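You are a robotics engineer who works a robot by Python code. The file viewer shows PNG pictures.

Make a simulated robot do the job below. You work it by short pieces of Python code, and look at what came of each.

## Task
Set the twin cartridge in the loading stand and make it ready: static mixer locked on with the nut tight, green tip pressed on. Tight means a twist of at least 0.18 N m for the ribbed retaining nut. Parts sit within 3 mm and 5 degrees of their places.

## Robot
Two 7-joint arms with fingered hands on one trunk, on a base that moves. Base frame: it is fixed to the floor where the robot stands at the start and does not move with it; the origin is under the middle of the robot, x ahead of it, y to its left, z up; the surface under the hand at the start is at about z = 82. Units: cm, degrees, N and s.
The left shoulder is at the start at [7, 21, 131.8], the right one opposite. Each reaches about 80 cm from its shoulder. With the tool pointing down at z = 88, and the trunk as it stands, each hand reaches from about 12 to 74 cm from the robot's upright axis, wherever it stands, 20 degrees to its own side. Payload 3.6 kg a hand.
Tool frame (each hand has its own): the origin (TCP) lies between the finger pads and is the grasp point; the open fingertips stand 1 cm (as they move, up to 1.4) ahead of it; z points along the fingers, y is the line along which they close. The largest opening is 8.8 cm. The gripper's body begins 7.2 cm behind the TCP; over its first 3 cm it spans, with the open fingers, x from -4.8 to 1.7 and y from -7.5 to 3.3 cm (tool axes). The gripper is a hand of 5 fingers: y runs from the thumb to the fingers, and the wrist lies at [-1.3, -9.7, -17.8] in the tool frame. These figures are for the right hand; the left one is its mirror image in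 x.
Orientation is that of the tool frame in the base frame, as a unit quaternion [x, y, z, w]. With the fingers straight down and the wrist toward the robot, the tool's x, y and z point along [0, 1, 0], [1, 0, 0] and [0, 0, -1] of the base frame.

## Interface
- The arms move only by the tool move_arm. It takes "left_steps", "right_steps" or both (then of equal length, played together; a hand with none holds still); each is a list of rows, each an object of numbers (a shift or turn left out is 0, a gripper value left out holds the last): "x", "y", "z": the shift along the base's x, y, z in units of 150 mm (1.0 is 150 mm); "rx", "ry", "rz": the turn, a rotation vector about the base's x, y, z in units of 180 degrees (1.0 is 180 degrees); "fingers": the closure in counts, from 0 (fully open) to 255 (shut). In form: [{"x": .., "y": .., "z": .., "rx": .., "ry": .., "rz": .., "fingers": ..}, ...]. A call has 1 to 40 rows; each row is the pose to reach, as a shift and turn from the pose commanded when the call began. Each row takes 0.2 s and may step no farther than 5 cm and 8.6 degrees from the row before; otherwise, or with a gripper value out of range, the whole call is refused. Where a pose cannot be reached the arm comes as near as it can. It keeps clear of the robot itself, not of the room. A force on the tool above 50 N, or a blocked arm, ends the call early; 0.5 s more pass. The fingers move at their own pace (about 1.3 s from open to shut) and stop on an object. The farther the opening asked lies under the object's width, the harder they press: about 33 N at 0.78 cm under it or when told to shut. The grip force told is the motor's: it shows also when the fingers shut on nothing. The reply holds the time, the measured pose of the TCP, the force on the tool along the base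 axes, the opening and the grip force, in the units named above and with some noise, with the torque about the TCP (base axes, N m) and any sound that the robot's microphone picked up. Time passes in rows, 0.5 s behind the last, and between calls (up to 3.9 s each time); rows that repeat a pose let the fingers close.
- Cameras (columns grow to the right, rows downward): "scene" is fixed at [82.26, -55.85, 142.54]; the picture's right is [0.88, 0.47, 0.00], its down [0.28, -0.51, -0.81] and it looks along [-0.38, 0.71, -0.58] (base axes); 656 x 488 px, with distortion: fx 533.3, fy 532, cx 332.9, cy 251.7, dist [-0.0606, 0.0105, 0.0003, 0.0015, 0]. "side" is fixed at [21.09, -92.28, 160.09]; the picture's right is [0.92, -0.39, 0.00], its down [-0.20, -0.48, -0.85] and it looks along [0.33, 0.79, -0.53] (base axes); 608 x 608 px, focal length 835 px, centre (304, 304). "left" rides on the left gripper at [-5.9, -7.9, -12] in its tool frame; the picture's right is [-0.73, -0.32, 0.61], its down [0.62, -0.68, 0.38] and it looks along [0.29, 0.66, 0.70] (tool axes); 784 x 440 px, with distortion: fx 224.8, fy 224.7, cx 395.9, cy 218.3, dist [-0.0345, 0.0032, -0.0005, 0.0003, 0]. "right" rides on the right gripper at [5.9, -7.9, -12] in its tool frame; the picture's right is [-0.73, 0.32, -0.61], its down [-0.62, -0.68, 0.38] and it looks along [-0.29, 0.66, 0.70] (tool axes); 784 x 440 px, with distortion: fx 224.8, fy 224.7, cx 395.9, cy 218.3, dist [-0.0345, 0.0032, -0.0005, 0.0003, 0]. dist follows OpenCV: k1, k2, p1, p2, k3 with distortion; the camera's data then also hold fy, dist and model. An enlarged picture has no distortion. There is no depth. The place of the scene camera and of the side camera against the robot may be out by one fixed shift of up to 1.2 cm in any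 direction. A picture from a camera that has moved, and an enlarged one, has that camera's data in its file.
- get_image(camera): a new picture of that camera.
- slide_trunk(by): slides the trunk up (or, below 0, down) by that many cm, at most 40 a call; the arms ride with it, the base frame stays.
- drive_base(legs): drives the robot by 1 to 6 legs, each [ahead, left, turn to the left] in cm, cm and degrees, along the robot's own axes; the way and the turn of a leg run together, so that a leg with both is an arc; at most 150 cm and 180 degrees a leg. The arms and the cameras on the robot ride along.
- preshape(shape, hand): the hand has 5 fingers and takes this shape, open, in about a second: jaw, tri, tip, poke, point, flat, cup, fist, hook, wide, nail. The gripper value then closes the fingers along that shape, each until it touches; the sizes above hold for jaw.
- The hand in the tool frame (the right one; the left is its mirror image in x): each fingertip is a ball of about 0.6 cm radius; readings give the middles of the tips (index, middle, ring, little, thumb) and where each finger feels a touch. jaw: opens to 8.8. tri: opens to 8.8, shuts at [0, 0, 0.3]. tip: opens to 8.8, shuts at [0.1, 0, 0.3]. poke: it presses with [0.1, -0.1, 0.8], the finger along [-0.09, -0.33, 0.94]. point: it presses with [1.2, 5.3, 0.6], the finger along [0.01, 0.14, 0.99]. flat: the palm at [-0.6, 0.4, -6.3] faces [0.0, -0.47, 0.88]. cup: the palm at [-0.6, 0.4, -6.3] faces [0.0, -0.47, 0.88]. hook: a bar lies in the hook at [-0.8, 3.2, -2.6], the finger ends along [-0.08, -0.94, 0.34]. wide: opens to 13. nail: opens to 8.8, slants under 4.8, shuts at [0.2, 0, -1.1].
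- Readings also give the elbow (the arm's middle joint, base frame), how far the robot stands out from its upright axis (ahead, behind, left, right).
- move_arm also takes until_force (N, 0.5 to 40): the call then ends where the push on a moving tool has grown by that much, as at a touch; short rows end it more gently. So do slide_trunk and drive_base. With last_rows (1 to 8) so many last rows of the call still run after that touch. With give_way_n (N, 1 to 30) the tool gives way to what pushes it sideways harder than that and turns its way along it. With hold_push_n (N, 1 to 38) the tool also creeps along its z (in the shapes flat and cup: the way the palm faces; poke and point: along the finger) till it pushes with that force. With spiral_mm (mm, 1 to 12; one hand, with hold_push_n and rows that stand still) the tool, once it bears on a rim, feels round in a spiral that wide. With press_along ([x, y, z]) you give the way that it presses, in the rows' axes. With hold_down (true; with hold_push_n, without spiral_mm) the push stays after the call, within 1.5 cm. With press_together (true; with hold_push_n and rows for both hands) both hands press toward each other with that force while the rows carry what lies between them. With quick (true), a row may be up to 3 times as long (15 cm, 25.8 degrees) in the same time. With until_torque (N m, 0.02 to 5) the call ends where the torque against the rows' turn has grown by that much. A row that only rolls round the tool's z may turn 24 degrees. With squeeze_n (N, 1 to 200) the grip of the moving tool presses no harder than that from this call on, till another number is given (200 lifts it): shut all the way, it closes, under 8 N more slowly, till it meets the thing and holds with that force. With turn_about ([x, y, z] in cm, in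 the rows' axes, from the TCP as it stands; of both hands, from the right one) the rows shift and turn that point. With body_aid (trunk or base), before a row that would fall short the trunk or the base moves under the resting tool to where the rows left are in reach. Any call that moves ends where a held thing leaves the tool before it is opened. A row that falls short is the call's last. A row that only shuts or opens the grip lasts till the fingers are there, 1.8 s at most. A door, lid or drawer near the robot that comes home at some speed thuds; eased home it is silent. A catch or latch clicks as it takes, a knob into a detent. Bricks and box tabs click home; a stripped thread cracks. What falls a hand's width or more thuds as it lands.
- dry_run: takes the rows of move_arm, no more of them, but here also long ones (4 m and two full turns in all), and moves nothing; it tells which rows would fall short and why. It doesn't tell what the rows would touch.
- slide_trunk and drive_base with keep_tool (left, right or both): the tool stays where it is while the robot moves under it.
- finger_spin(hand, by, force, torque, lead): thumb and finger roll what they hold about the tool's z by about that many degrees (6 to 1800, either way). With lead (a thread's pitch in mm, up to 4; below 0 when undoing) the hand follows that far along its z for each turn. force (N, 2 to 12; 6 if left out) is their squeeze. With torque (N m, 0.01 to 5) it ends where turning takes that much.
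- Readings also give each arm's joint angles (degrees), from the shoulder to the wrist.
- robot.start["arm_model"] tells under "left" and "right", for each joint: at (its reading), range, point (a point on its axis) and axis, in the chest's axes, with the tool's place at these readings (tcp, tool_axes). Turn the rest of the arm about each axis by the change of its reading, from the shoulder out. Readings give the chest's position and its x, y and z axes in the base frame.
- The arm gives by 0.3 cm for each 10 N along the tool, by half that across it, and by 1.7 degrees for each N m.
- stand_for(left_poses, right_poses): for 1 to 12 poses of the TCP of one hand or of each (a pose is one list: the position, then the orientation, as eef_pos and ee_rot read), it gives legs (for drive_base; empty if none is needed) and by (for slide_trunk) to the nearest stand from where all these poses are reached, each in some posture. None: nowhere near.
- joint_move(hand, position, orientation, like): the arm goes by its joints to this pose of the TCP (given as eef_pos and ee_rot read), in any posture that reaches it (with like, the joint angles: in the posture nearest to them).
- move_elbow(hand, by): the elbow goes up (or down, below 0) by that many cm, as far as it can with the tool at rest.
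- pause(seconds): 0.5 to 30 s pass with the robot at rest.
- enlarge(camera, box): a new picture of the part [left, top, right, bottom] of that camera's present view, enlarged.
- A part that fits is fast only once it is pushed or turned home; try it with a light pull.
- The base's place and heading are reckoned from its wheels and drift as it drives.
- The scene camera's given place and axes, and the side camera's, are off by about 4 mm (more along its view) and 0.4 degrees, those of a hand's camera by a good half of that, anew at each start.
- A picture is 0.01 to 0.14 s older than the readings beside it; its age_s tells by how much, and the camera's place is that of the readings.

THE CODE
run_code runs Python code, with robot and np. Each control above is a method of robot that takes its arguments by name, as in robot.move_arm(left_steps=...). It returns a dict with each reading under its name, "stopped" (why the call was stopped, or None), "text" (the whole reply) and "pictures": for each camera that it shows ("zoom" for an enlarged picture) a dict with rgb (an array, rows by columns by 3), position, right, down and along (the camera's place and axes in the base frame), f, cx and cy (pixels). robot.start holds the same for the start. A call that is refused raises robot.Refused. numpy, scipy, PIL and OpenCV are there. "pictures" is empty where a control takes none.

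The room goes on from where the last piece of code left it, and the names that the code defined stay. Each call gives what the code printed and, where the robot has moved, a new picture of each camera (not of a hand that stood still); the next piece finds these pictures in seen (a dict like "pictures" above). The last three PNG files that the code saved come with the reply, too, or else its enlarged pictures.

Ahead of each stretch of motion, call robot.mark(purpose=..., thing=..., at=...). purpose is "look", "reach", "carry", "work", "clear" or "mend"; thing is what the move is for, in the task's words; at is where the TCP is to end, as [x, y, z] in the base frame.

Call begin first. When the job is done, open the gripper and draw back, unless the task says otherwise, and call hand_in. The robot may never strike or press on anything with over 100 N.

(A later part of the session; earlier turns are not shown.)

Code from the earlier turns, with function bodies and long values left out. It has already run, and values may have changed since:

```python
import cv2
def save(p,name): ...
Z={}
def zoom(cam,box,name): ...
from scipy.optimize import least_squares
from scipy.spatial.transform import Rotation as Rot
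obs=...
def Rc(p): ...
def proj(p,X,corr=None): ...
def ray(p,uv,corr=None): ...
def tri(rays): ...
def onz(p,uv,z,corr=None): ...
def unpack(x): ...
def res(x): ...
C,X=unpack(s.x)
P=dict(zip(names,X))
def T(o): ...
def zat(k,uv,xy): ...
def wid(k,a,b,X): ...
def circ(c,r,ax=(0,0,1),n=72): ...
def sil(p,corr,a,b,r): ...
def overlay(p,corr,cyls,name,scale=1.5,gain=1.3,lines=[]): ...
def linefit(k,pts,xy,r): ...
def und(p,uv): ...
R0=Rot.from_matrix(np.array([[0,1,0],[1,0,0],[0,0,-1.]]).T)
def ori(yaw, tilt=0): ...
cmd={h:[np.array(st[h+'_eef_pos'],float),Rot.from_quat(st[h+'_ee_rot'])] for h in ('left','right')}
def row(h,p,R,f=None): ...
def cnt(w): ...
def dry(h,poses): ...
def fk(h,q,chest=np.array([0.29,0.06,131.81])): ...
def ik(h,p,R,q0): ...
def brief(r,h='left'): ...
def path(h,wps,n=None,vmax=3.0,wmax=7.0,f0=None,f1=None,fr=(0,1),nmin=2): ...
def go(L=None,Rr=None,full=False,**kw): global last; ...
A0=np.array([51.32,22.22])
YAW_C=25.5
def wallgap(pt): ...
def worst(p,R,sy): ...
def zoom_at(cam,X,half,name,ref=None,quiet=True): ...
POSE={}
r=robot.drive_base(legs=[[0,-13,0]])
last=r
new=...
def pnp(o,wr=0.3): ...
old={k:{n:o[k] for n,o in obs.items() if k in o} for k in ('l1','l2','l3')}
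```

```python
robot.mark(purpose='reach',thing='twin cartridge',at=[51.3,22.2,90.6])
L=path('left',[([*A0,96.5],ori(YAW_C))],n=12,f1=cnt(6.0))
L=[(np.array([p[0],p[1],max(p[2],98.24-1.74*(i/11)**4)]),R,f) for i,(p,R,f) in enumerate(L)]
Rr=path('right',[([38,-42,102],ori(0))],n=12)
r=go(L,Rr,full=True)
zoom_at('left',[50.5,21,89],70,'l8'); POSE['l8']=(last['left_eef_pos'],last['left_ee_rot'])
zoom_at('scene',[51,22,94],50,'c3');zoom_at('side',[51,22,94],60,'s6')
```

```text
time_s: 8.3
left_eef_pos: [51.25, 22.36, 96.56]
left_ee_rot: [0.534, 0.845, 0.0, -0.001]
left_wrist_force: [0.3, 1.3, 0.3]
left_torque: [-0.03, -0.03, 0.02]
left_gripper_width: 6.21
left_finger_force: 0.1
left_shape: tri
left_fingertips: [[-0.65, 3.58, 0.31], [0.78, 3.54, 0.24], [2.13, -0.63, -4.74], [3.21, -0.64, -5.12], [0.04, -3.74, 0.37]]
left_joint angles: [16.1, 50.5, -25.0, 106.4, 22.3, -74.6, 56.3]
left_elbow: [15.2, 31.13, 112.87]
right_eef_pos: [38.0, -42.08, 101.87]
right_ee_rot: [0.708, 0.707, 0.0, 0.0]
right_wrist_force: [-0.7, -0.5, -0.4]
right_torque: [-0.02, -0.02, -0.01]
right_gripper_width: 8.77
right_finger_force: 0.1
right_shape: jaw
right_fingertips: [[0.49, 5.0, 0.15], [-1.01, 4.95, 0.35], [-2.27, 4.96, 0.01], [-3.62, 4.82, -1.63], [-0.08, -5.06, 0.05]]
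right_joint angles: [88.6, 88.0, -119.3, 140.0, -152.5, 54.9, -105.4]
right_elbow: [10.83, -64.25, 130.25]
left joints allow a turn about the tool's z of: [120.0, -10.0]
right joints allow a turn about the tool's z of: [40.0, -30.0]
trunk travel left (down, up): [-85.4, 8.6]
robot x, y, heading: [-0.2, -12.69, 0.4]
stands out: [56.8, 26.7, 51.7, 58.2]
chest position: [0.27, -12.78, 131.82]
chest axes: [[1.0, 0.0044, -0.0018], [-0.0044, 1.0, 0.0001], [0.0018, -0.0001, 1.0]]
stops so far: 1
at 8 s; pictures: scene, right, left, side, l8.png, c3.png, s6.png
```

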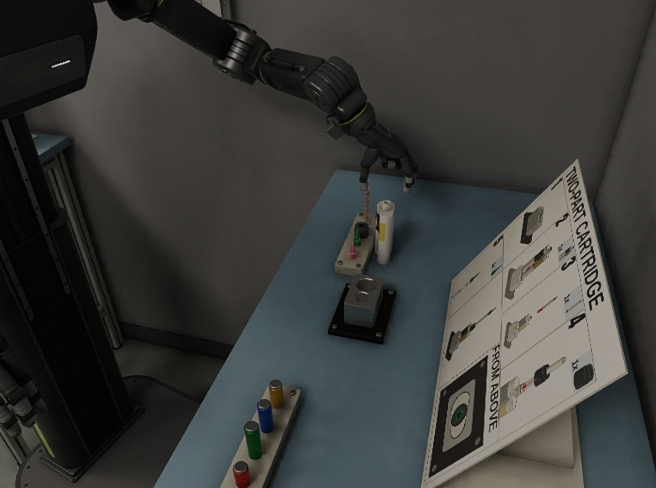

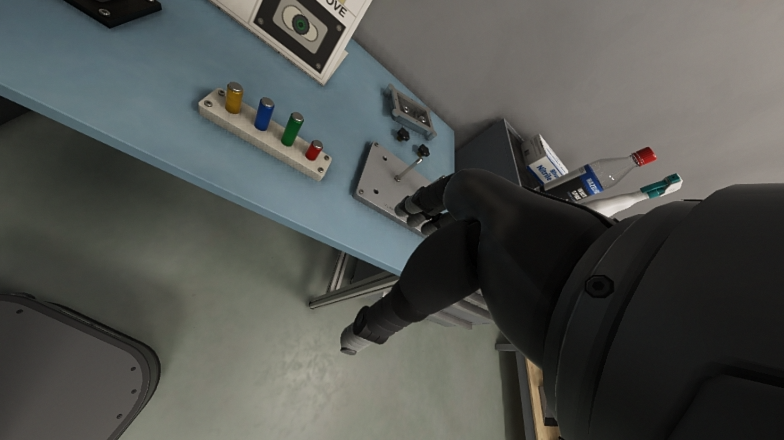

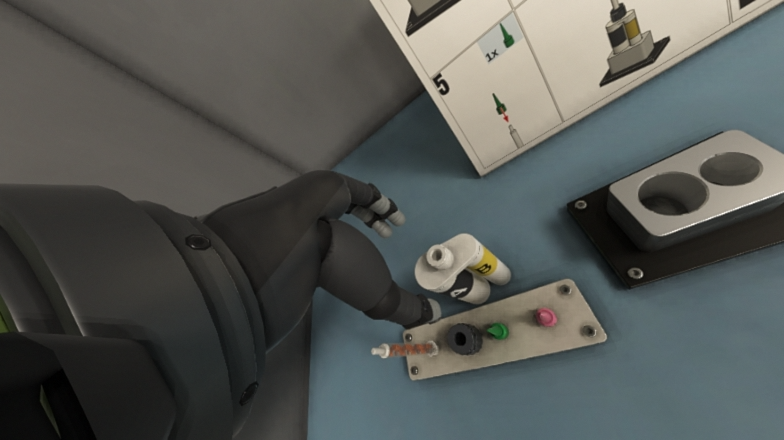

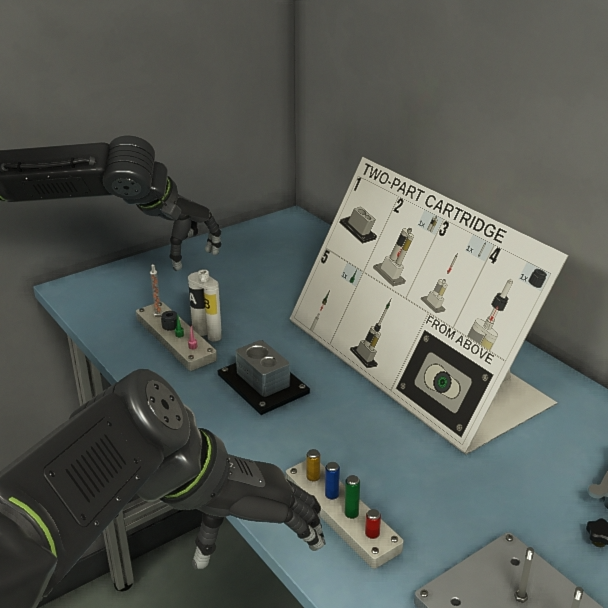

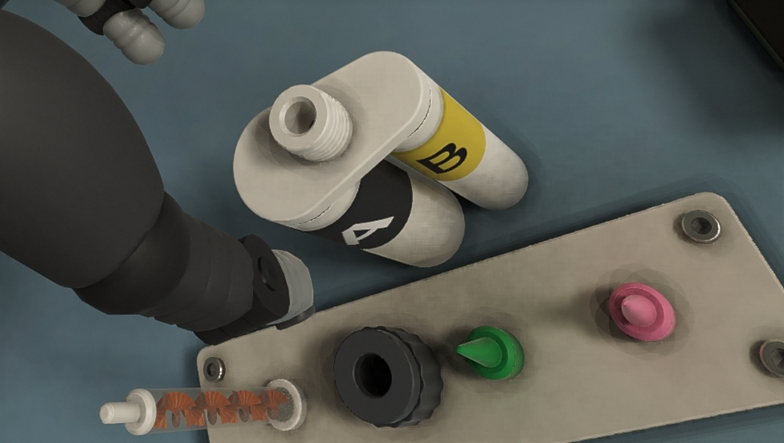

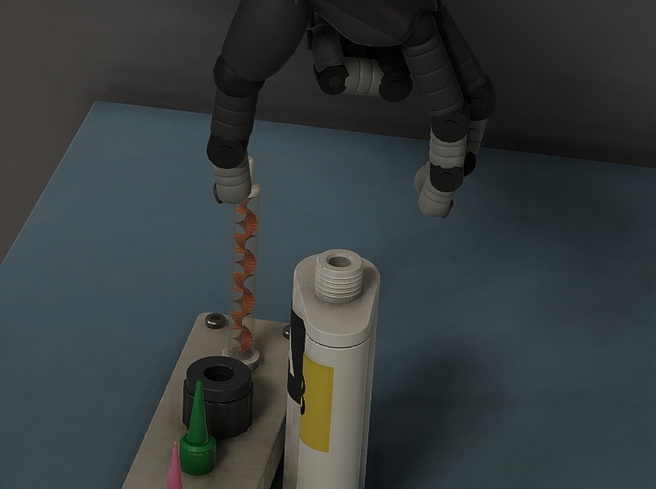

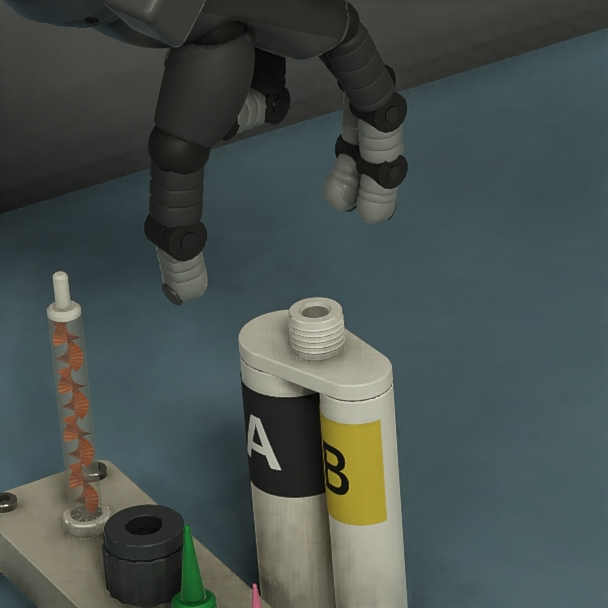

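```python
Rt=Rot.from_quat(last['left_ee_rot']); pt=np.array(last['left_eef_pos'])
for n,i,o in (('thumb',4,{'c3':(234,185),'s6':(188,283)}),('index',0,{'c3':(435,200),'s6':(376,203)}),('mid',1,{'c3':(431,182),'s6':(342,194)})):
    X,e=T(o); print(n,X,e,'pred',pt+Rt.apply(last['left_fingertips'][i]),'cmd',cmd['left'][0]+cmd['left'][1].apply(last['left_fingertips'][i]))
new['l8']={'RFR':(700,226),'RFL':(214,369),'pink':(626,309),'green':(459,349),'nut':(373,376),'mix':(106,414),'noz':(297,117)}
c8,e=pnp({'l8':new['l8']});print(c8,e)
print({n:np.round(proj(Z['l8'],P[n],c8)-uv,1) for n,uv in new['l8'].items()})
def cart(p,yaw,ax=None,rA=1.55,rB=1.13,dA=1.40,dB=1.72,H=10.45,Hn=11.83):
    """p: nozzle top centre"""
    Rk=ax if ax is not None else Rot.identity()
    u=Rk.apply([np.cos(np.radians(yaw)),np.sin(np.radians(yaw)),0]); z=Rk.apply([0,0,1]); b=np.array(p)-Hn*z
    return [(b+dA*u,b+dA*u+H*z,rA),(b-dB*u,b-dB*u+H*z,rB),(b+H*z,b+Hn*z,0.85)]
overlay(Z['l8'],c8,cart(P['noz'],115.5),'o1.png',gain=1.0)
overlay(Z['s6'],C['s'],cart(P['noz'],115.5),'o2.png',gain=1.0)
```

```text
thumb [47.766 20.462 96.335] [array([-0.2,  1.8]), array([-0.6, -2.1])] pred [47.854 20.791 96.194] cmd [47.927 20.646 96.13 ]
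index [54.656 22.947 96.391] [array([ 0.3, -0.5]), array([0.1, 0.6])] pred [54.762 23.31  96.245] cmd [54.831 23.175 96.19 ]
mid [53.942 24.348 96.219] [array([0. , 0.5]), array([-0.2, -0.6])] pred [54.112 24.584 96.318] cmd [54.179 24.448 96.26 ]
[-0.11  -0.167  0.237  0.182  0.176  0.127] 1.357052367421617
{'RFR': array([0.9, 1.1]), 'RFL': array([ 0.4, -0.8]), 'pink': array([-1.2, -3.5]), 'green': array([-0.4,  2.1]), 'nut': array([0. , 0.5]), 'mix': array([-1.1,  0.4]), 'noz': array([1.6, 0.5])}
at 8 s; pictures: o1.png, o2.png
```

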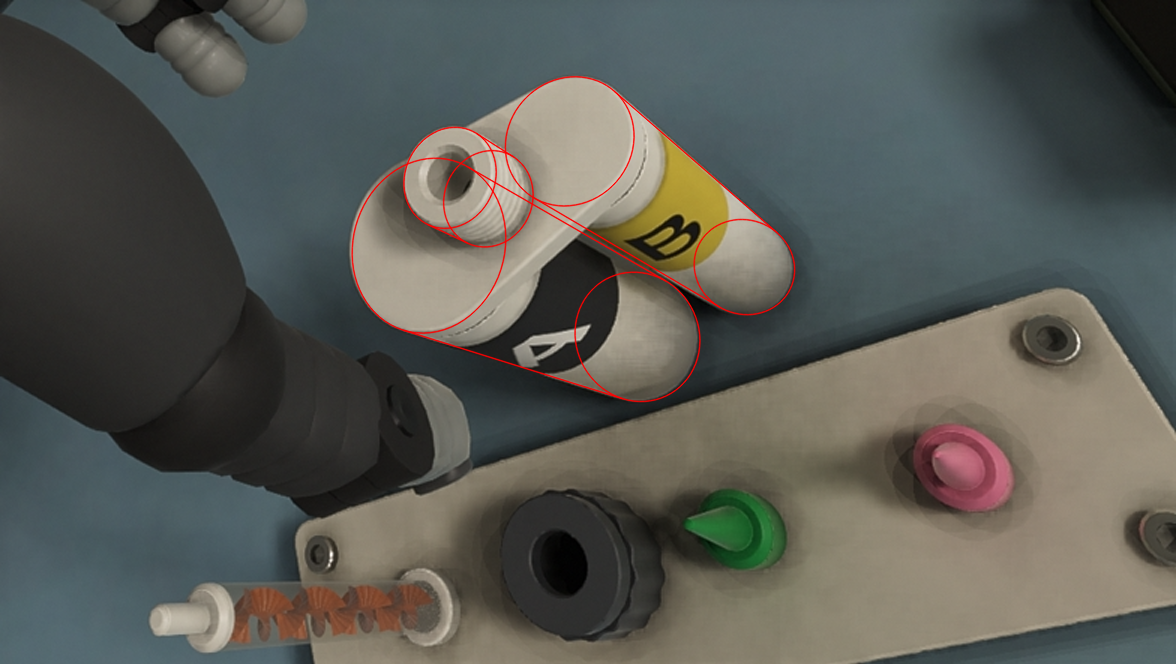

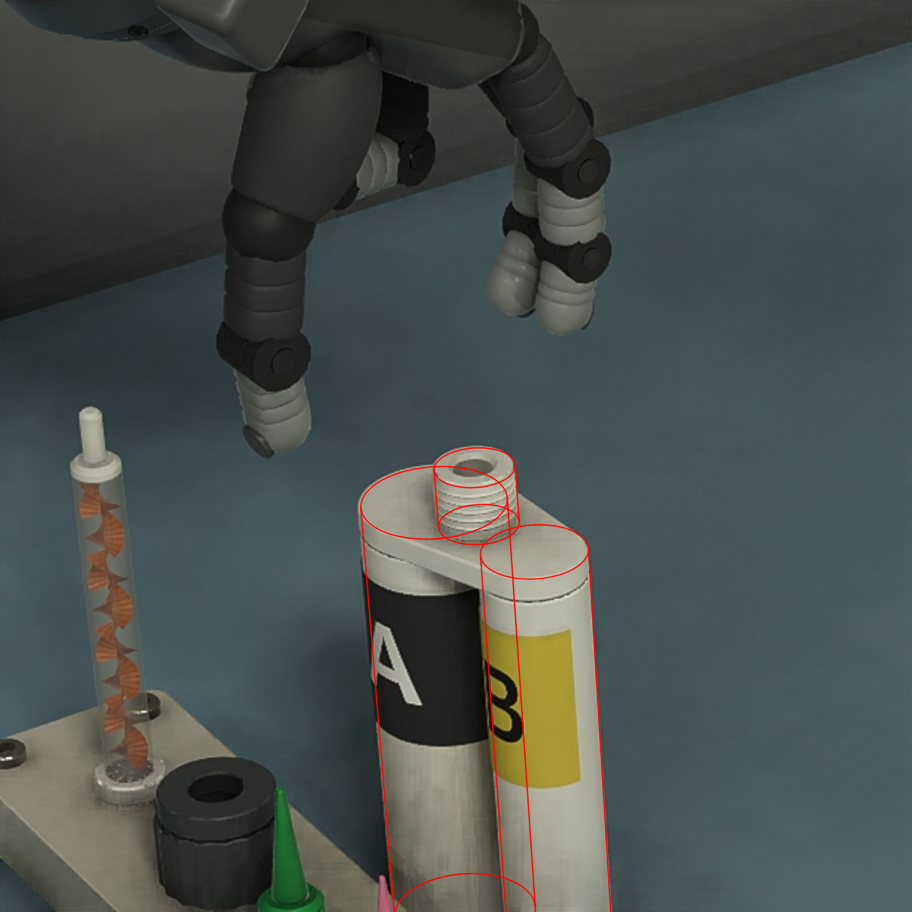

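```python
OFF=np.array([0.19,0.17,-0.12])
G=np.array([51.53,22.33,90.6])
robot.mark(purpose='reach',thing='twin cartridge',at=list(G))
L=path('left',[(G,ori(YAW_C))],n=6,f0=cnt(6.0),f1=cnt(4.4),fr=(0.3,1))
L+=[(G,ori(YAW_C),cnt(3.6)),(G,ori(YAW_C),255),(G,ori(YAW_C),255)]
r=go(L,squeeze_n=20,full=True)
zoom_at('left',[51.5,21.5,89],70,'l9'); zoom_at('scene',[51.5,21.5,89],50,'c4');zoom_at('side',[51.5,21.5,89],60,'s7')
for k,c in (('c4',C['c']),('s7',C['s'])): overlay(Z[k],c,cart(P['noz'],115.5),'o'+k+'.png',gain=1.1,scale=1.2)
```

```text
time_s: 11.7
left_eef_pos: [51.26, 22.31, 90.78]
left_ee_rot: [0.534, 0.845, 0.0, 0.0]
left_wrist_force: [0.6, -0.5, 0.5]
left_mean force: [0.12, 0.1, 0.06]
left_torque: [-0.02, -0.04, 0.01]
left_gripper_width: 2.57
left_finger_force: 20.5
left_shape: tri
left_fingertips: [[-0.72, 1.98, 0.29], [0.7, 2.04, 0.25], [2.1, -0.57, -5.18], [2.93, -0.63, -5.74], [-0.06, -1.68, 0.21]]
left_touch: [[-0.67, 1.67, 0.31], [0.83, 1.81, 0.28], -, -, [0.08, -1.39, 0.18]]
left_joint angles: [13.5, 46.5, -27.3, 98.8, 16.9, -66.6, 56.8]
left_elbow: [14.73, 29.53, 110.88]
right_eef_pos: [37.98, -42.08, 101.9]
right_ee_rot: [0.708, 0.707, 0.0, 0.0]
right_wrist_force: [0.0, 0.5, -0.6]
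right_mean force: [-0.22, -0.05, -0.11]
right_torque: [-0.01, -0.01, -0.02]
right_gripper_width: 8.77
right_finger_force: 0.0
right_shape: jaw
right_fingertips: [[0.49, 5.0, 0.15], [-1.01, 4.95, 0.35], [-2.27, 4.96, 0.01], [-3.62, 4.82, -1.63], [-0.08, -5.06, 0.05]]
right_joint angles: [88.6, 88.1, -119.3, 140.1, -152.5, 55.0, -105.4]
right_elbow: [10.83, -64.25, 130.25]
left joints allow a turn about the tool's z of: [120.0, -20.0]
trunk travel left (down, up): [-85.4, 8.6]
robot x, y, heading: [-0.2, -12.69, 0.4]
stands out: [56.2, 26.7, 50.1, 58.2]
chest position: [0.28, -12.79, 131.82]
chest axes: [[1.0, 0.0045, -0.0018], [-0.0045, 1.0, 0.0002], [0.0018, -0.0002, 1.0]]
stops so far: 1
at 12 s; pictures: scene, left, side, s7.png, oc4.png, os7.png
```

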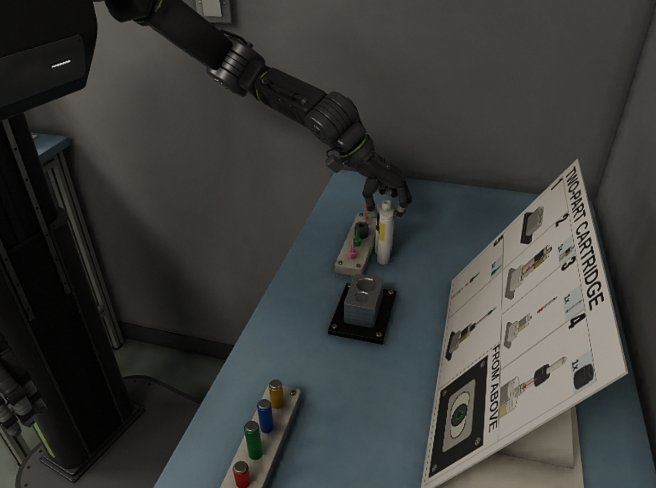

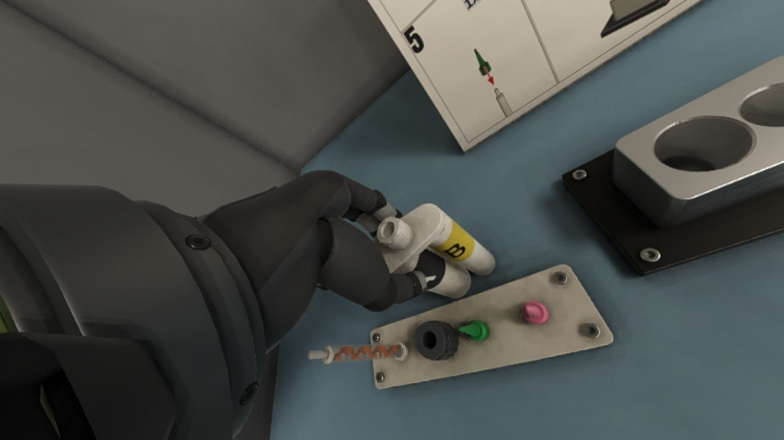

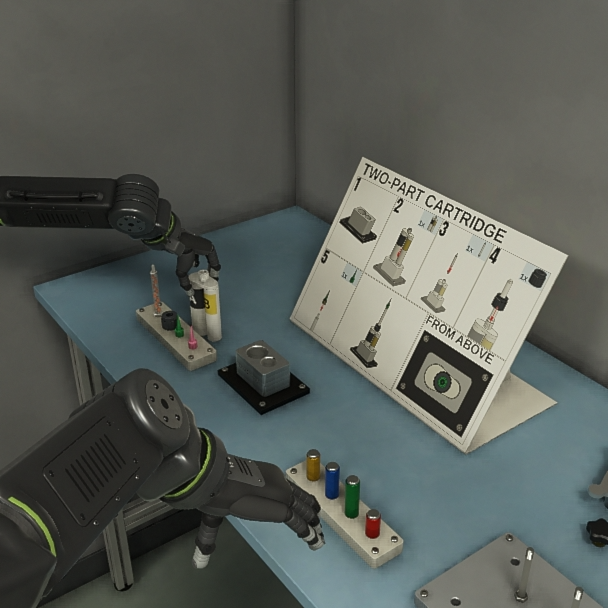

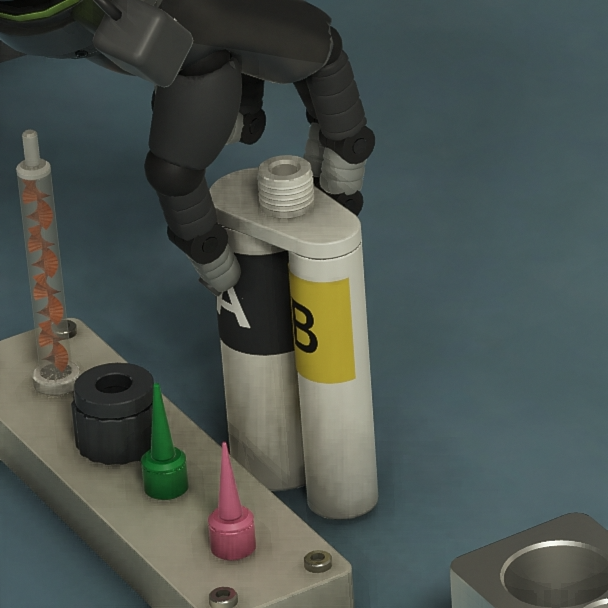

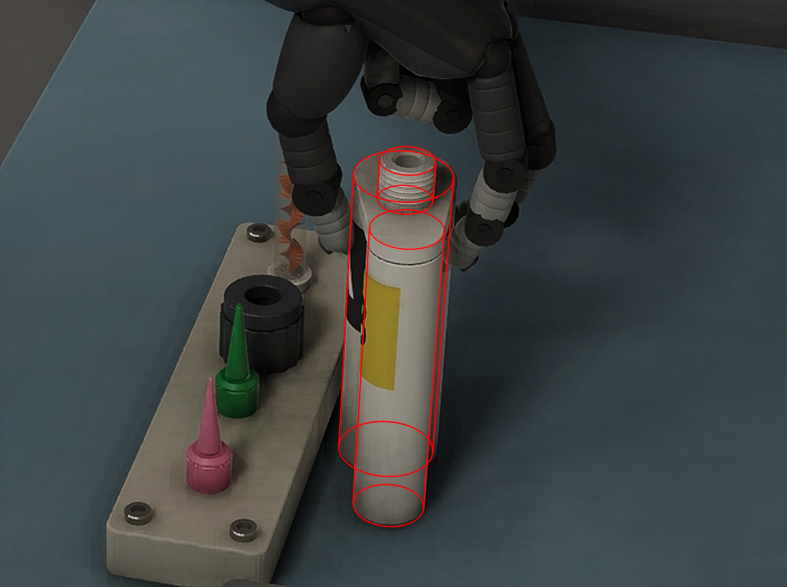

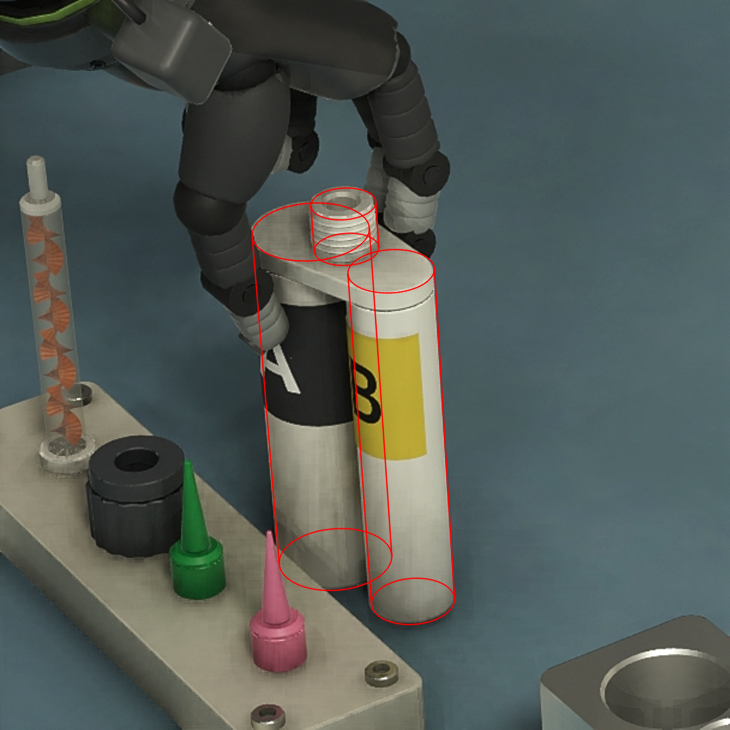

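```python
H=G+np.array([4.015,-16.332,5.8]); YS=13.1
robot.mark(purpose='carry',thing='twin cartridge',at=[H[0],H[1],92.2])
L=path('left',[(G+[0.05,-0.1,3.5],ori(YAW_C)),(G+[1.0,-4,6.8],ori(22)),(H+[-0.5,2,0.9],ori(14.5)),(H,ori(YS))],vmax=2.0)
L+=[L[-1]]
r=go(L); print(r['left_touch'],r['left_fingertips'],r['left_elbow'],r['left_joint angles'])
zoom_at('left',[55.6,4.4,91],70,'l10'); zoom_at('scene',[55.6,4.4,92.5],55,'c5');zoom_at('side',[55.6,4.4,92.5],65,'s8')
nz=np.array([*(P['HA'][:2]-1.40*np.array([np.cos(np.radians(103.1)),np.sin(np.radians(103.1))])),94.13+5.8])
for k,c in (('c5',C['c']),('s8',C['s'])): overlay(Z[k],c,cart(nz,103.1),'o'+k+'.png',gain=1.1,scale=1.5)
save(Z['l10'],'l10.png')
```

```text
t 15.1 stop None | pos [55.55, 6.14, 96.58] F [0.4, 0.1, -1.5] T [0.02, 0.02, -0.01] w 2.56 gf 19.5
[[-0.52, 1.63, 0.28], [0.7, 1.8, 0.31], None, None, [-0.02, -1.4, 0.23]] [[-0.72, 1.98, 0.29], [0.7, 2.04, 0.25], [2.11, -0.48, -5.52], [3.13, -0.38, -6.04], [-0.06, -1.68, 0.21]] [23.46, 24.59, 111.46] [35.1, 35.5, -47.7, 101.3, 17.7, -79.5, 59.0]
at 15 s; pictures: scene, left, side, oc5.png, os8.png, l10.png
```

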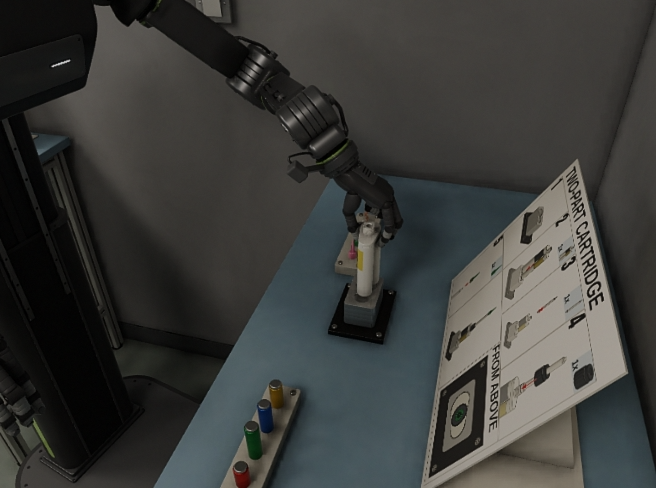

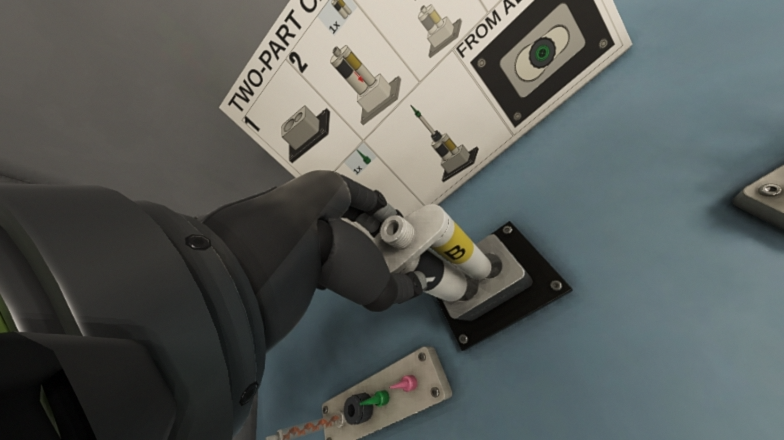

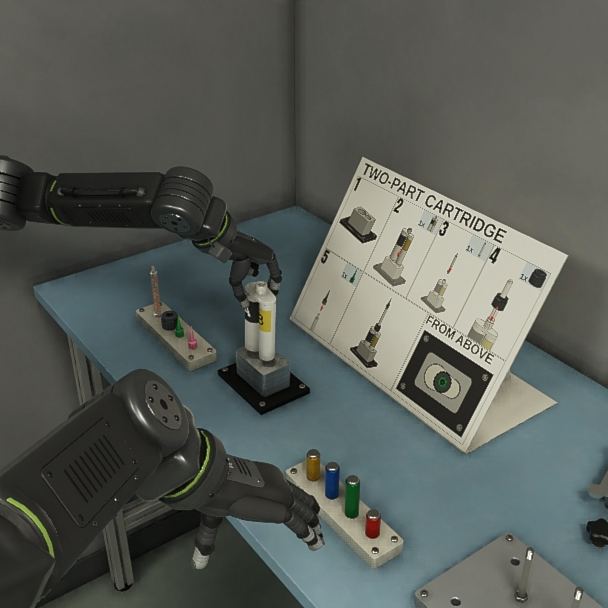

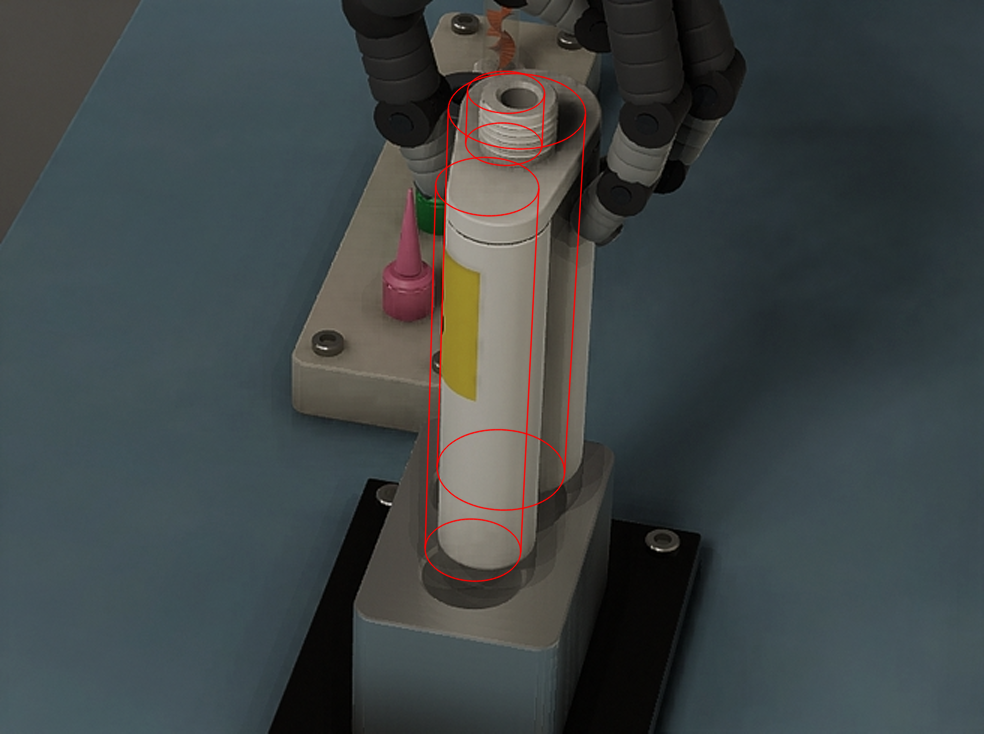

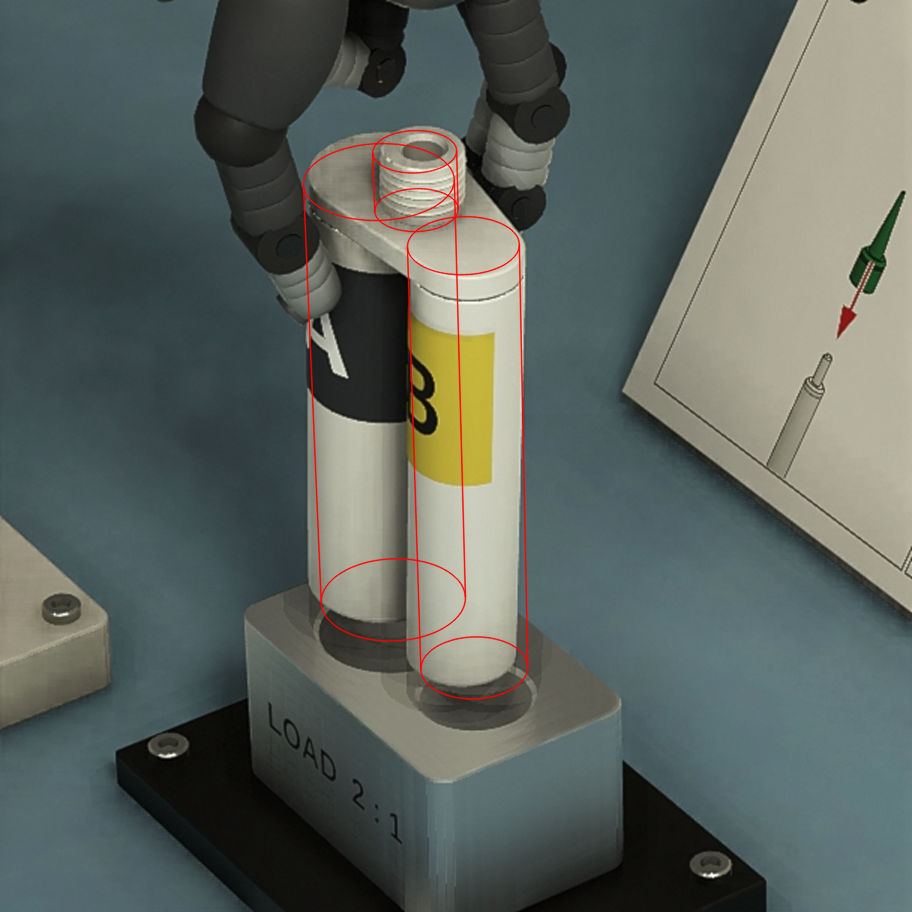

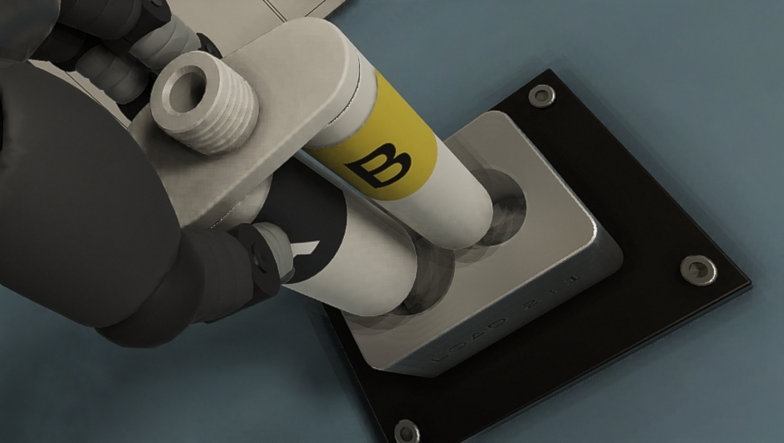

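```python
from scipy.ndimage import map_coordinates, gaussian_filter
def snap(k,uv,n,w=4):
    im=gaussian_filter(np.asarray(Z[k]['rgb']).astype(float),(0.8,0.8,0)); n=np.array(n,float); n/=np.linalg.norm(n); t=np.array([-n[1],n[0]])
    s=np.arange(-w,w+.01,0.25); pr=0
    for a in np.linspace(-3,3,7):
        pts=np.array(uv)+s[:,None]*n+a*t
        pr=pr+np.stack([map_coordinates(im[...,c],[pts[:,1],pts[:,0]],order=1,mode='nearest') for c in range(3)],1)
    g=np.linalg.norm(np.gradient(gaussian_filter(pr,(2,0)),axis=0),axis=1); return np.array(uv)+s[np.argmax(g)]*n
def edge(k,a,b,sc=1.0,m=5,w=3):
    a=(np.array(a,float)+.5)/sc-.5;b=(np.array(b,float)+.5)/sc-.5; d=b-a; n=(-d[1],d[0])
    return [snap(k,a+d*t,n,w) for t in np.linspace(0,1,m)]
CC={}
def cr(k): return CC[k] if k in CC else C[k[0]]
def r_line(k,uv,a,ax,r):
    c,d=ray(Z[k],uv,cr(k)); n=np.cross(d,ax); n/=np.linalg.norm(n); return abs((c-a)@n)-r
def r_arc(k,uv,a,ax,r):
    c,d=ray(Z[k],uv,cr(k)); X=c+d*((a-c)@ax)/(d@ax); return (np.linalg.norm(X-a)-r)*abs(d@ax)
def r_pt(k,uv,a):
    c,d=ray(Z[k],uv,cr(k)); return np.cross(a-c,d)
def camfix(k,o,prior=np.array([-0.1,0.0,0.27,0.05,0.1,0.05]),sp=0.2,sr=0.15):
    f=lambda x:np.r_[np.concatenate([(proj(Z[k],P[n],x)-uv)/1.5 for n,uv in o.items()]),(x[:3]-prior[:3])/sp,(x[3:]-prior[3:])/sr]
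    s=least_squares(f,prior); CC[k]=s.x; print(k,s.x,np.round(s.fun[:-6]*1.5,1))
camfix('l10',{'SFR':(541,95),'SNR':(698,269),'SNL':(406,432)})
u=lambda x,y:((x+.5)/1.5-.5,(y+.5)/1.5-.5)
ob=[('B','c5',edge('c5',(443,330),(438,520),1.5)),('B','c5',edge('c5',(548,260),(538,490),1.5)),('A','c5',edge('c5',(592,290),(583,440),1.5)),
    ('A','s8',edge('s8',(308,420),(309,570),1.5)),('B','s8',edge('s8',(524,310),(518,600),1.5)),
    ('B','l10',edge('l10',(400,98),(480,185))),('A','l10',edge('l10',(300,292),(345,310)))]
arcs=[('B','c5',snap('c5',u(487,569),(0,1))),('B','s8',snap('s8',u(460,686),(0,1))),('A','s8',snap('s8',u(380,621),(0,1))),('B','l10',snap('l10',(480,238),(1,1))),('A','l10',snap('l10',(405,298),(1,.8)))]
pts=[('c5',u(518,97)),('s8',u(425,150)),('l10',(187,90))]
def fcart(x):
    Rk=Rot.from_rotvec(np.radians([x[4],x[5],0])); cy=cart(x[:3],x[3],Rk,rA=x[6],rB=x[7]); ax=Rk.apply([0,0,1]); m={'A':cy[0],'B':cy[1]}; r=[]
    for n,k,e in ob: r+=[r_line(k,uv,m[n][0],ax,m[n][2]) for uv in e]
    for n,k,uv in arcs: r.append(r_arc(k,uv,m[n][0],ax,m[n][2]-0.03))
    for k,uv in pts: r+=list(r_pt(k,uv,x[:3]))
    return np.r_[r,(x[6]-1.55)*2,(x[7]-1.13)*2]
s=least_squares(fcart,[*nz,103,0,0,1.55,1.13],loss='soft_l1',f_scale=0.03); x=s.x; print(x,np.round(s.fun,2))
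Rk=Rot.from_rotvec(np.radians([x[4],x[5],0])); cy=cart(x[:3],x[3],Rk); print('A bot',cy[0][0],'B bot',cy[1][0],P['HA'],P['HB'])
for k in ('c5','s8','l10'): overlay(Z[k],cr(k),cy,'o'+k+'.png',gain=1.1,scale=1.3)
```

```text
l10 [-0.218  0.069  0.28   0.057  0.122  0.12 ] [-0.2 -0.2 -0.3 -0.4  0.5  0.9]
[ 55.881   4.58   99.83  102.076   3.383   1.17    1.611   1.162] [-0.02  0.02  0.    0.01  0.01  0.    0.01  0.   -0.    0.    0.01  0.    0.01  0.01  0.    0.01  0.01  0.01  0.   -0.01 -0.01 -0.01 -0.    0.01
  0.01 -0.    0.01  0.    0.01  0.02  0.    0.01  0.    0.01 -0.    0.   -0.02 -0.03  0.01  0.01 -0.02 -0.01  0.    0.   -0.01 -0.01 -0.    0.02
  0.01  0.12  0.06]
A bot [55.348  6.644 88.11 ] B bot [55.998  3.599 87.917] [55.301  5.826 87.387] [56.045  2.77  87.385]
at 15 s; pictures: oc5.png, os8.png, ol10.png
```

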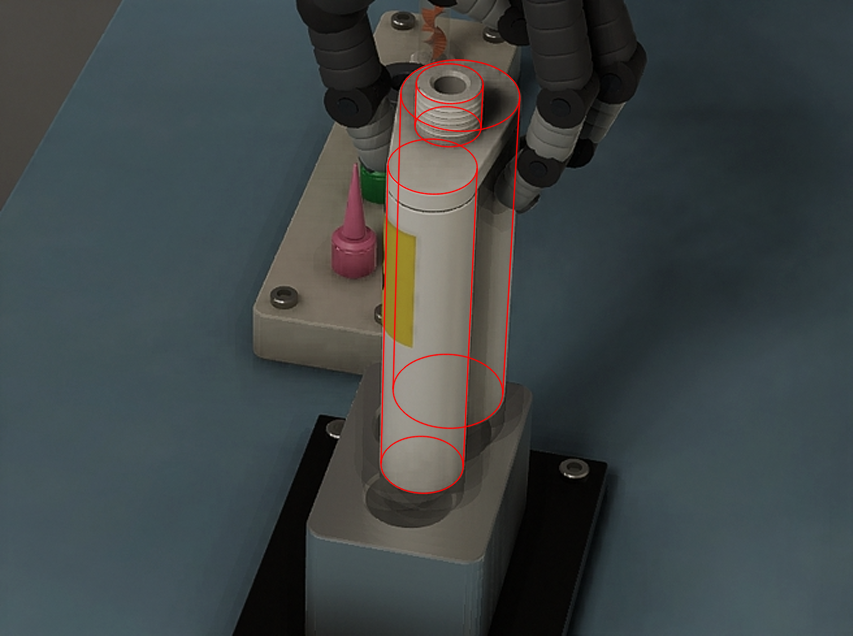

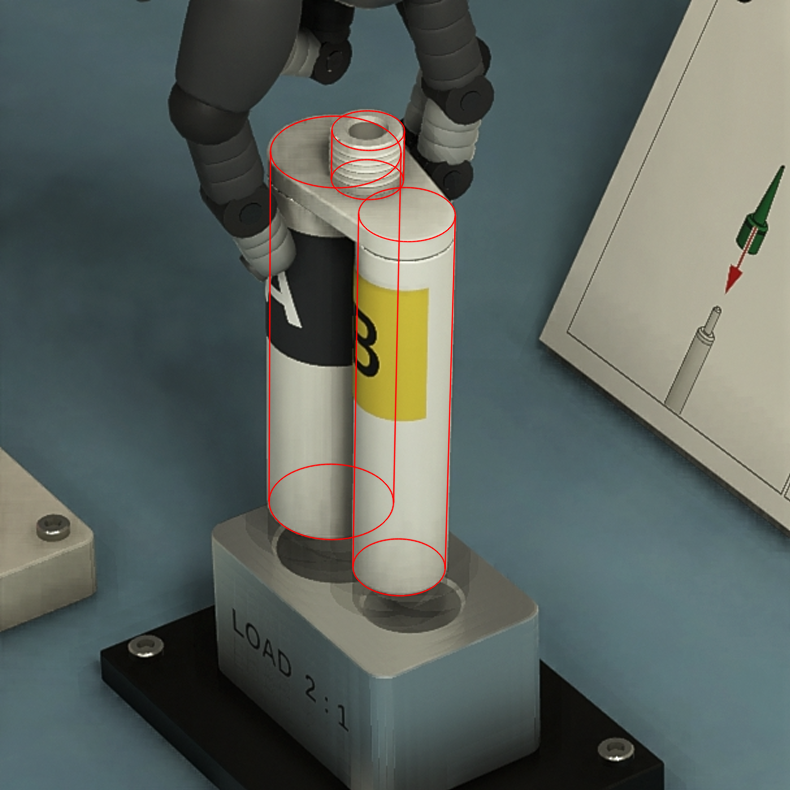

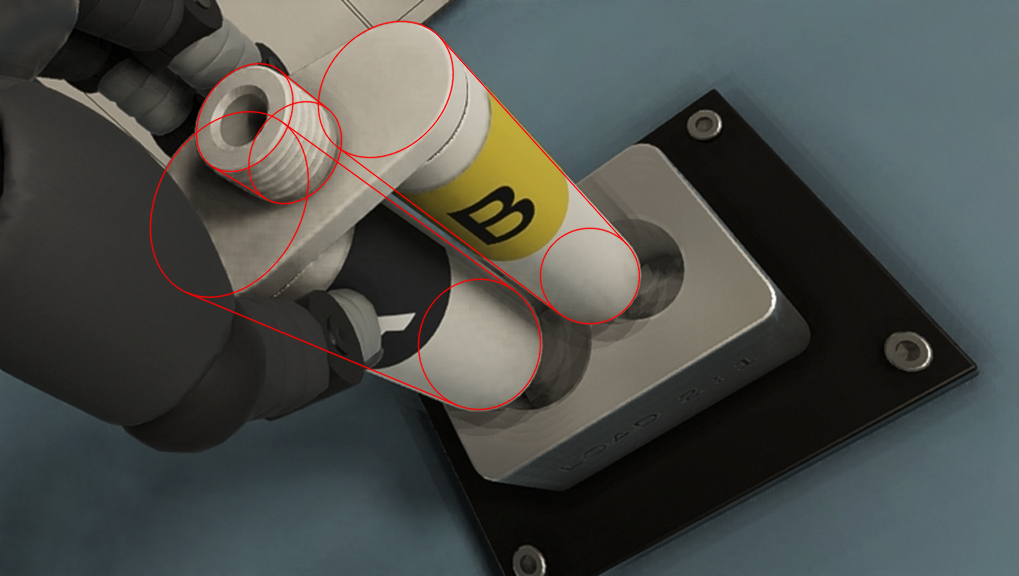

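```python
xc=x.copy()
def autocart(x0,kc,ks,kl,w=(7,3,2),zmin=0.8):
    x=np.array(x0,float)
    spec=[('B',kc,0,2,6),('B',kc,1,2,6),('A',kc,'R',2,6),('A',ks,'L',1,5),('B',ks,'R',3,9),('B',kl,'R',1,7),('A',kl,'L',1,5)]
    for ww in w:
        Rk=Rot.from_rotvec(np.radians([x[4],x[5],0])); cy=cart(x[:3],x[3],Rk,rA=1.6,rB=1.155); ax=Rk.apply([0,0,1]); m={'A':cy[0],'B':cy[1],'N':cy[2]}
        ob=[];arcs=[]
        for n,k,sd,h0,h1 in spec:
            a,b,rr=m[n]; ss=[proj(Z[k],l,cr(k)) for l in sil(Z[k],cr(k),a+ax*max(h0,zmin),a+ax*h1,rr)]
            ss.sort(key=lambda l:l[:,0].mean()); l=ss[{0:0,'L':0,1:1,'R':1}[sd]]
            ob.append((n,k,edge(k,l[0],l[1],m=6,w=ww)))
        # far rim of the neck, and of the thin barrel's cap, for the height
        for n,k in (('N',kl),('B',kl),('A',ks)):
            a,b,rr=m[n]; c=np.array(Z[k]['position']); v=b-c; v-=(v@ax)*ax; v/=np.linalg.norm(v)
            for ang in ((-40,-20,0) if n=='A' else (-30,0,30) if n=='N' else (-90,-70,-50)):
                if n=='A': ang=ang+70
                vv=Rot.from_rotvec(ax*np.radians(ang)).apply(v); tt=np.cross(ax,vv)
                uv=proj(Z[k],b+(rr-0.02)*vv,cr(k)); t2=proj(Z[k],b+(rr-0.02)*vv+0.01*tt,cr(k))-uv
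                arcs.append((n,k,snap(k,uv,(-t2[1],t2[0]),ww)))
        def f(x):
            Rk=Rot.from_rotvec(np.radians([x[4],x[5],0])); cy=cart(x[:3],x[3],Rk,rA=1.6,rB=1.155); ax=Rk.apply([0,0,1]); m={'A':cy[0],'B':cy[1],'N':cy[2]}; r=[]
            for n,k,e in ob: r+=[r_line(k,uv,m[n][0],ax,m[n][2]) for uv in e]
            for n,k,uv in arcs: r.append(r_arc(k,uv,m[n][1],ax,m[n][2]-0.02))
            return np.r_[r,(x[2]-x0[2])*0.2]
        s=least_squares(f,x[:6],loss='cauchy',f_scale=0.02); x=s.x
    Rk=Rot.from_rotvec(np.radians([x[4],x[5],0])); cy=cart(x[:3],x[3],Rk,rA=1.6,rB=1.155)
    print('fit',x,'med res',np.median(abs(s.fun)).round(3),'A',cy[0][0],'B',cy[1][0]); return x,cy
zoom_at('left',[55.6,4.4,91],70,'l11'); zoom_at('scene',[55.6,4.4,92.5],55,'c6');zoom_at('side',[55.6,4.4,92.5],65,'s9')
CC['l11']=CC['l10']+np.r_[Z['l10']['position']-Z['l11']['position'],0,0,0]
print(Z['l10']['position'],Z['l11']['position'],Z['l10']['along'],Z['l11']['along'])
x1,cy=autocart(xc[:6],'c5','s8','l10')
x2,cy=autocart(xc[:6],'c6','s9','l11')
for k in ('c6','s9','l11'): overlay(Z[k],cr(k),cy,'o'+k+'.png',gain=1.1,scale=1.0)
```

```text
[ 49.09  -1.49 108.69] [ 49.09  -1.49 108.69] [ 0.574  0.429 -0.698] [ 0.574  0.429 -0.698]
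fit [ 55.881   4.601  99.853 102.266   3.243   1.179] med res 0.012 A [55.341  6.636 88.128] B [56.002  3.593 87.942]
fit [ 55.873   4.604  99.856 102.387   3.201   1.132] med res 0.011 A [55.34   6.629 88.129] B [56.007  3.587 87.946]
at 15 s; pictures: oc6.png, os9.png, ol11.png
```

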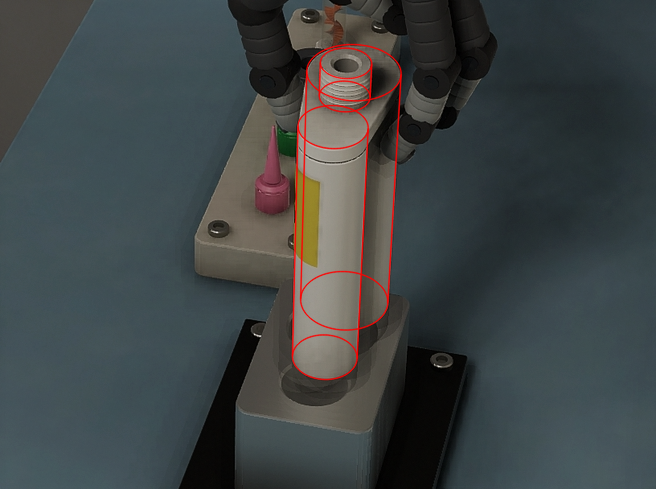

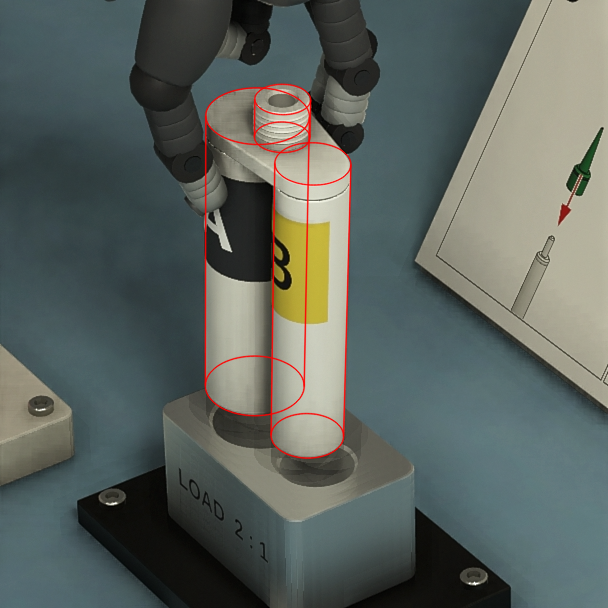

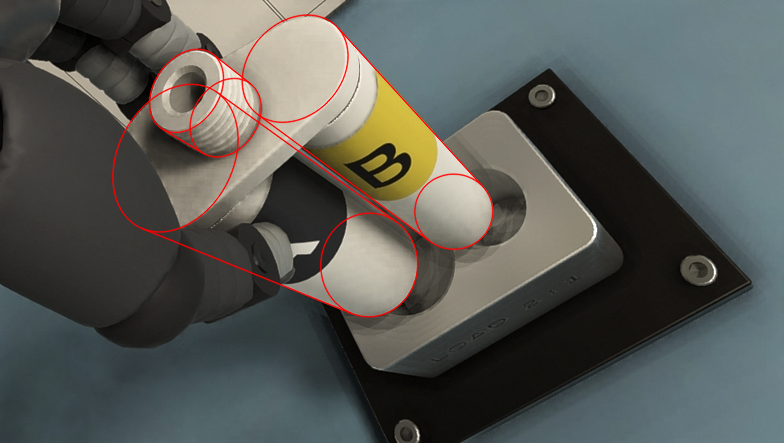

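```python
def ortho(k,X,corr,half=0.7,res=0.02):
    g=np.arange(-half,half+1e-6,res); gx,gy=np.meshgrid(g,g); pts=np.stack([X[0]+gx,X[1]+gy,X[2]+0*gx],-1)
    uv=proj(Z[k],pts,corr); im=np.asarray(Z[k]['rgb']).astype(np.float32).mean(2)
    return cv2.remap(im,uv[...,0].astype(np.float32),uv[...,1].astype(np.float32),cv2.INTER_LINEAR)
def locate(k,n,ref,corr):
    t=ortho(ref,P[n],cr(ref),0.44); im=ortho(k,P[n],corr,0.9); m=cv2.matchTemplate(im,t,cv2.TM_CCOEFF_NORMED); _,mx,_,ij=cv2.minMaxLoc(m)
    d=(np.array(ij)-(m.shape[0]-1)/2)*0.02; return proj(Z[k],P[n]+[d[0],d[1],0],corr),mx
def autocam(k,ref,names):
    o={}
    for n in names:
        uv,mx=locate(k,n,ref,cr(ref))
        if mx>0.7: o[n]=uv
    print(list(o)); camfix(k,o,prior=cr(ref)) if o else CC.__setitem__(k,cr(ref))
def moved(Rd,src,dst):
    """pose of the tool after a rigid move that turns by Rd and takes the world point src to dst"""
    pw=cmd['left'][0]-OFF; return (np.array(dst)+Rd.apply(pw-np.array(src))+OFF, Rd*cmd['left'][1])
U=np.array([np.cos(np.radians(103.15)),np.sin(np.radians(103.15)),0]); MID=(P['HA']+P['HB'])/2
def corr_cart(x,cy,zb):
    Rk=Rot.from_rotvec(np.radians([x[4],x[5],0])); Rd=Rot.from_euler('z',103.15-x[3],degrees=True)*Rk.inv()
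    return moved(Rd,(cy[0][0]+cy[1][0])/2,[MID[0],MID[1],zb])
tg=corr_cart((x1+x2)/2,cy,87.6)
L=path('left',[tg],n=3); L+=[L[-1]]
r=go(L); print(r['left_touch'])
zoom_at('left',[55.6,4.4,91],70,'l12'); zoom_at('scene',[55.6,4.4,92.5],55,'c7');zoom_at('side',[55.6,4.4,92.5],65,'s10')
autocam('l12','l10',['SFR','SNR','SNL'])
NZ=MID+U*(1.56-1.40)
x3,cy=autocart([NZ[0],NZ[1],87.6+11.83,103.15,0,0],'c7','s10','l12',w=(9,5,3,2))
print('mid err',(cy[0][0]+cy[1][0])/2-MID)
for k in ('c7','s10','l12'): overlay(Z[k],cr(k),cy,'o'+k+'.png',gain=1.1,scale=1.3)
```

```text
t 16.4 stop None | pos [55.3, 5.85, 96.12] F [0.9, 0.3, -2.3] T [-0.02, -0.01, 0.04] w 2.56 gf 20.2
[[-0.63, 1.78, 0.28], [0.72, 1.85, 0.37], None, None, [-0.02, -1.4, 0.16]]
['SFR', 'SNR']
l12 [-0.215 -0.059  0.271  0.025  0.123  0.1  ] [ 0.4 -0.2 -0.1  0.1]
fit [ 55.567   4.487  99.41  102.606   0.701   0.324] med res 0.011 A [55.195  5.998 87.6  ] B [55.876  2.954 87.559]
mid err [-0.138  0.178  0.193]
at 16 s; pictures: scene, left, side, oc7.png, os10.png, ol12.png
```

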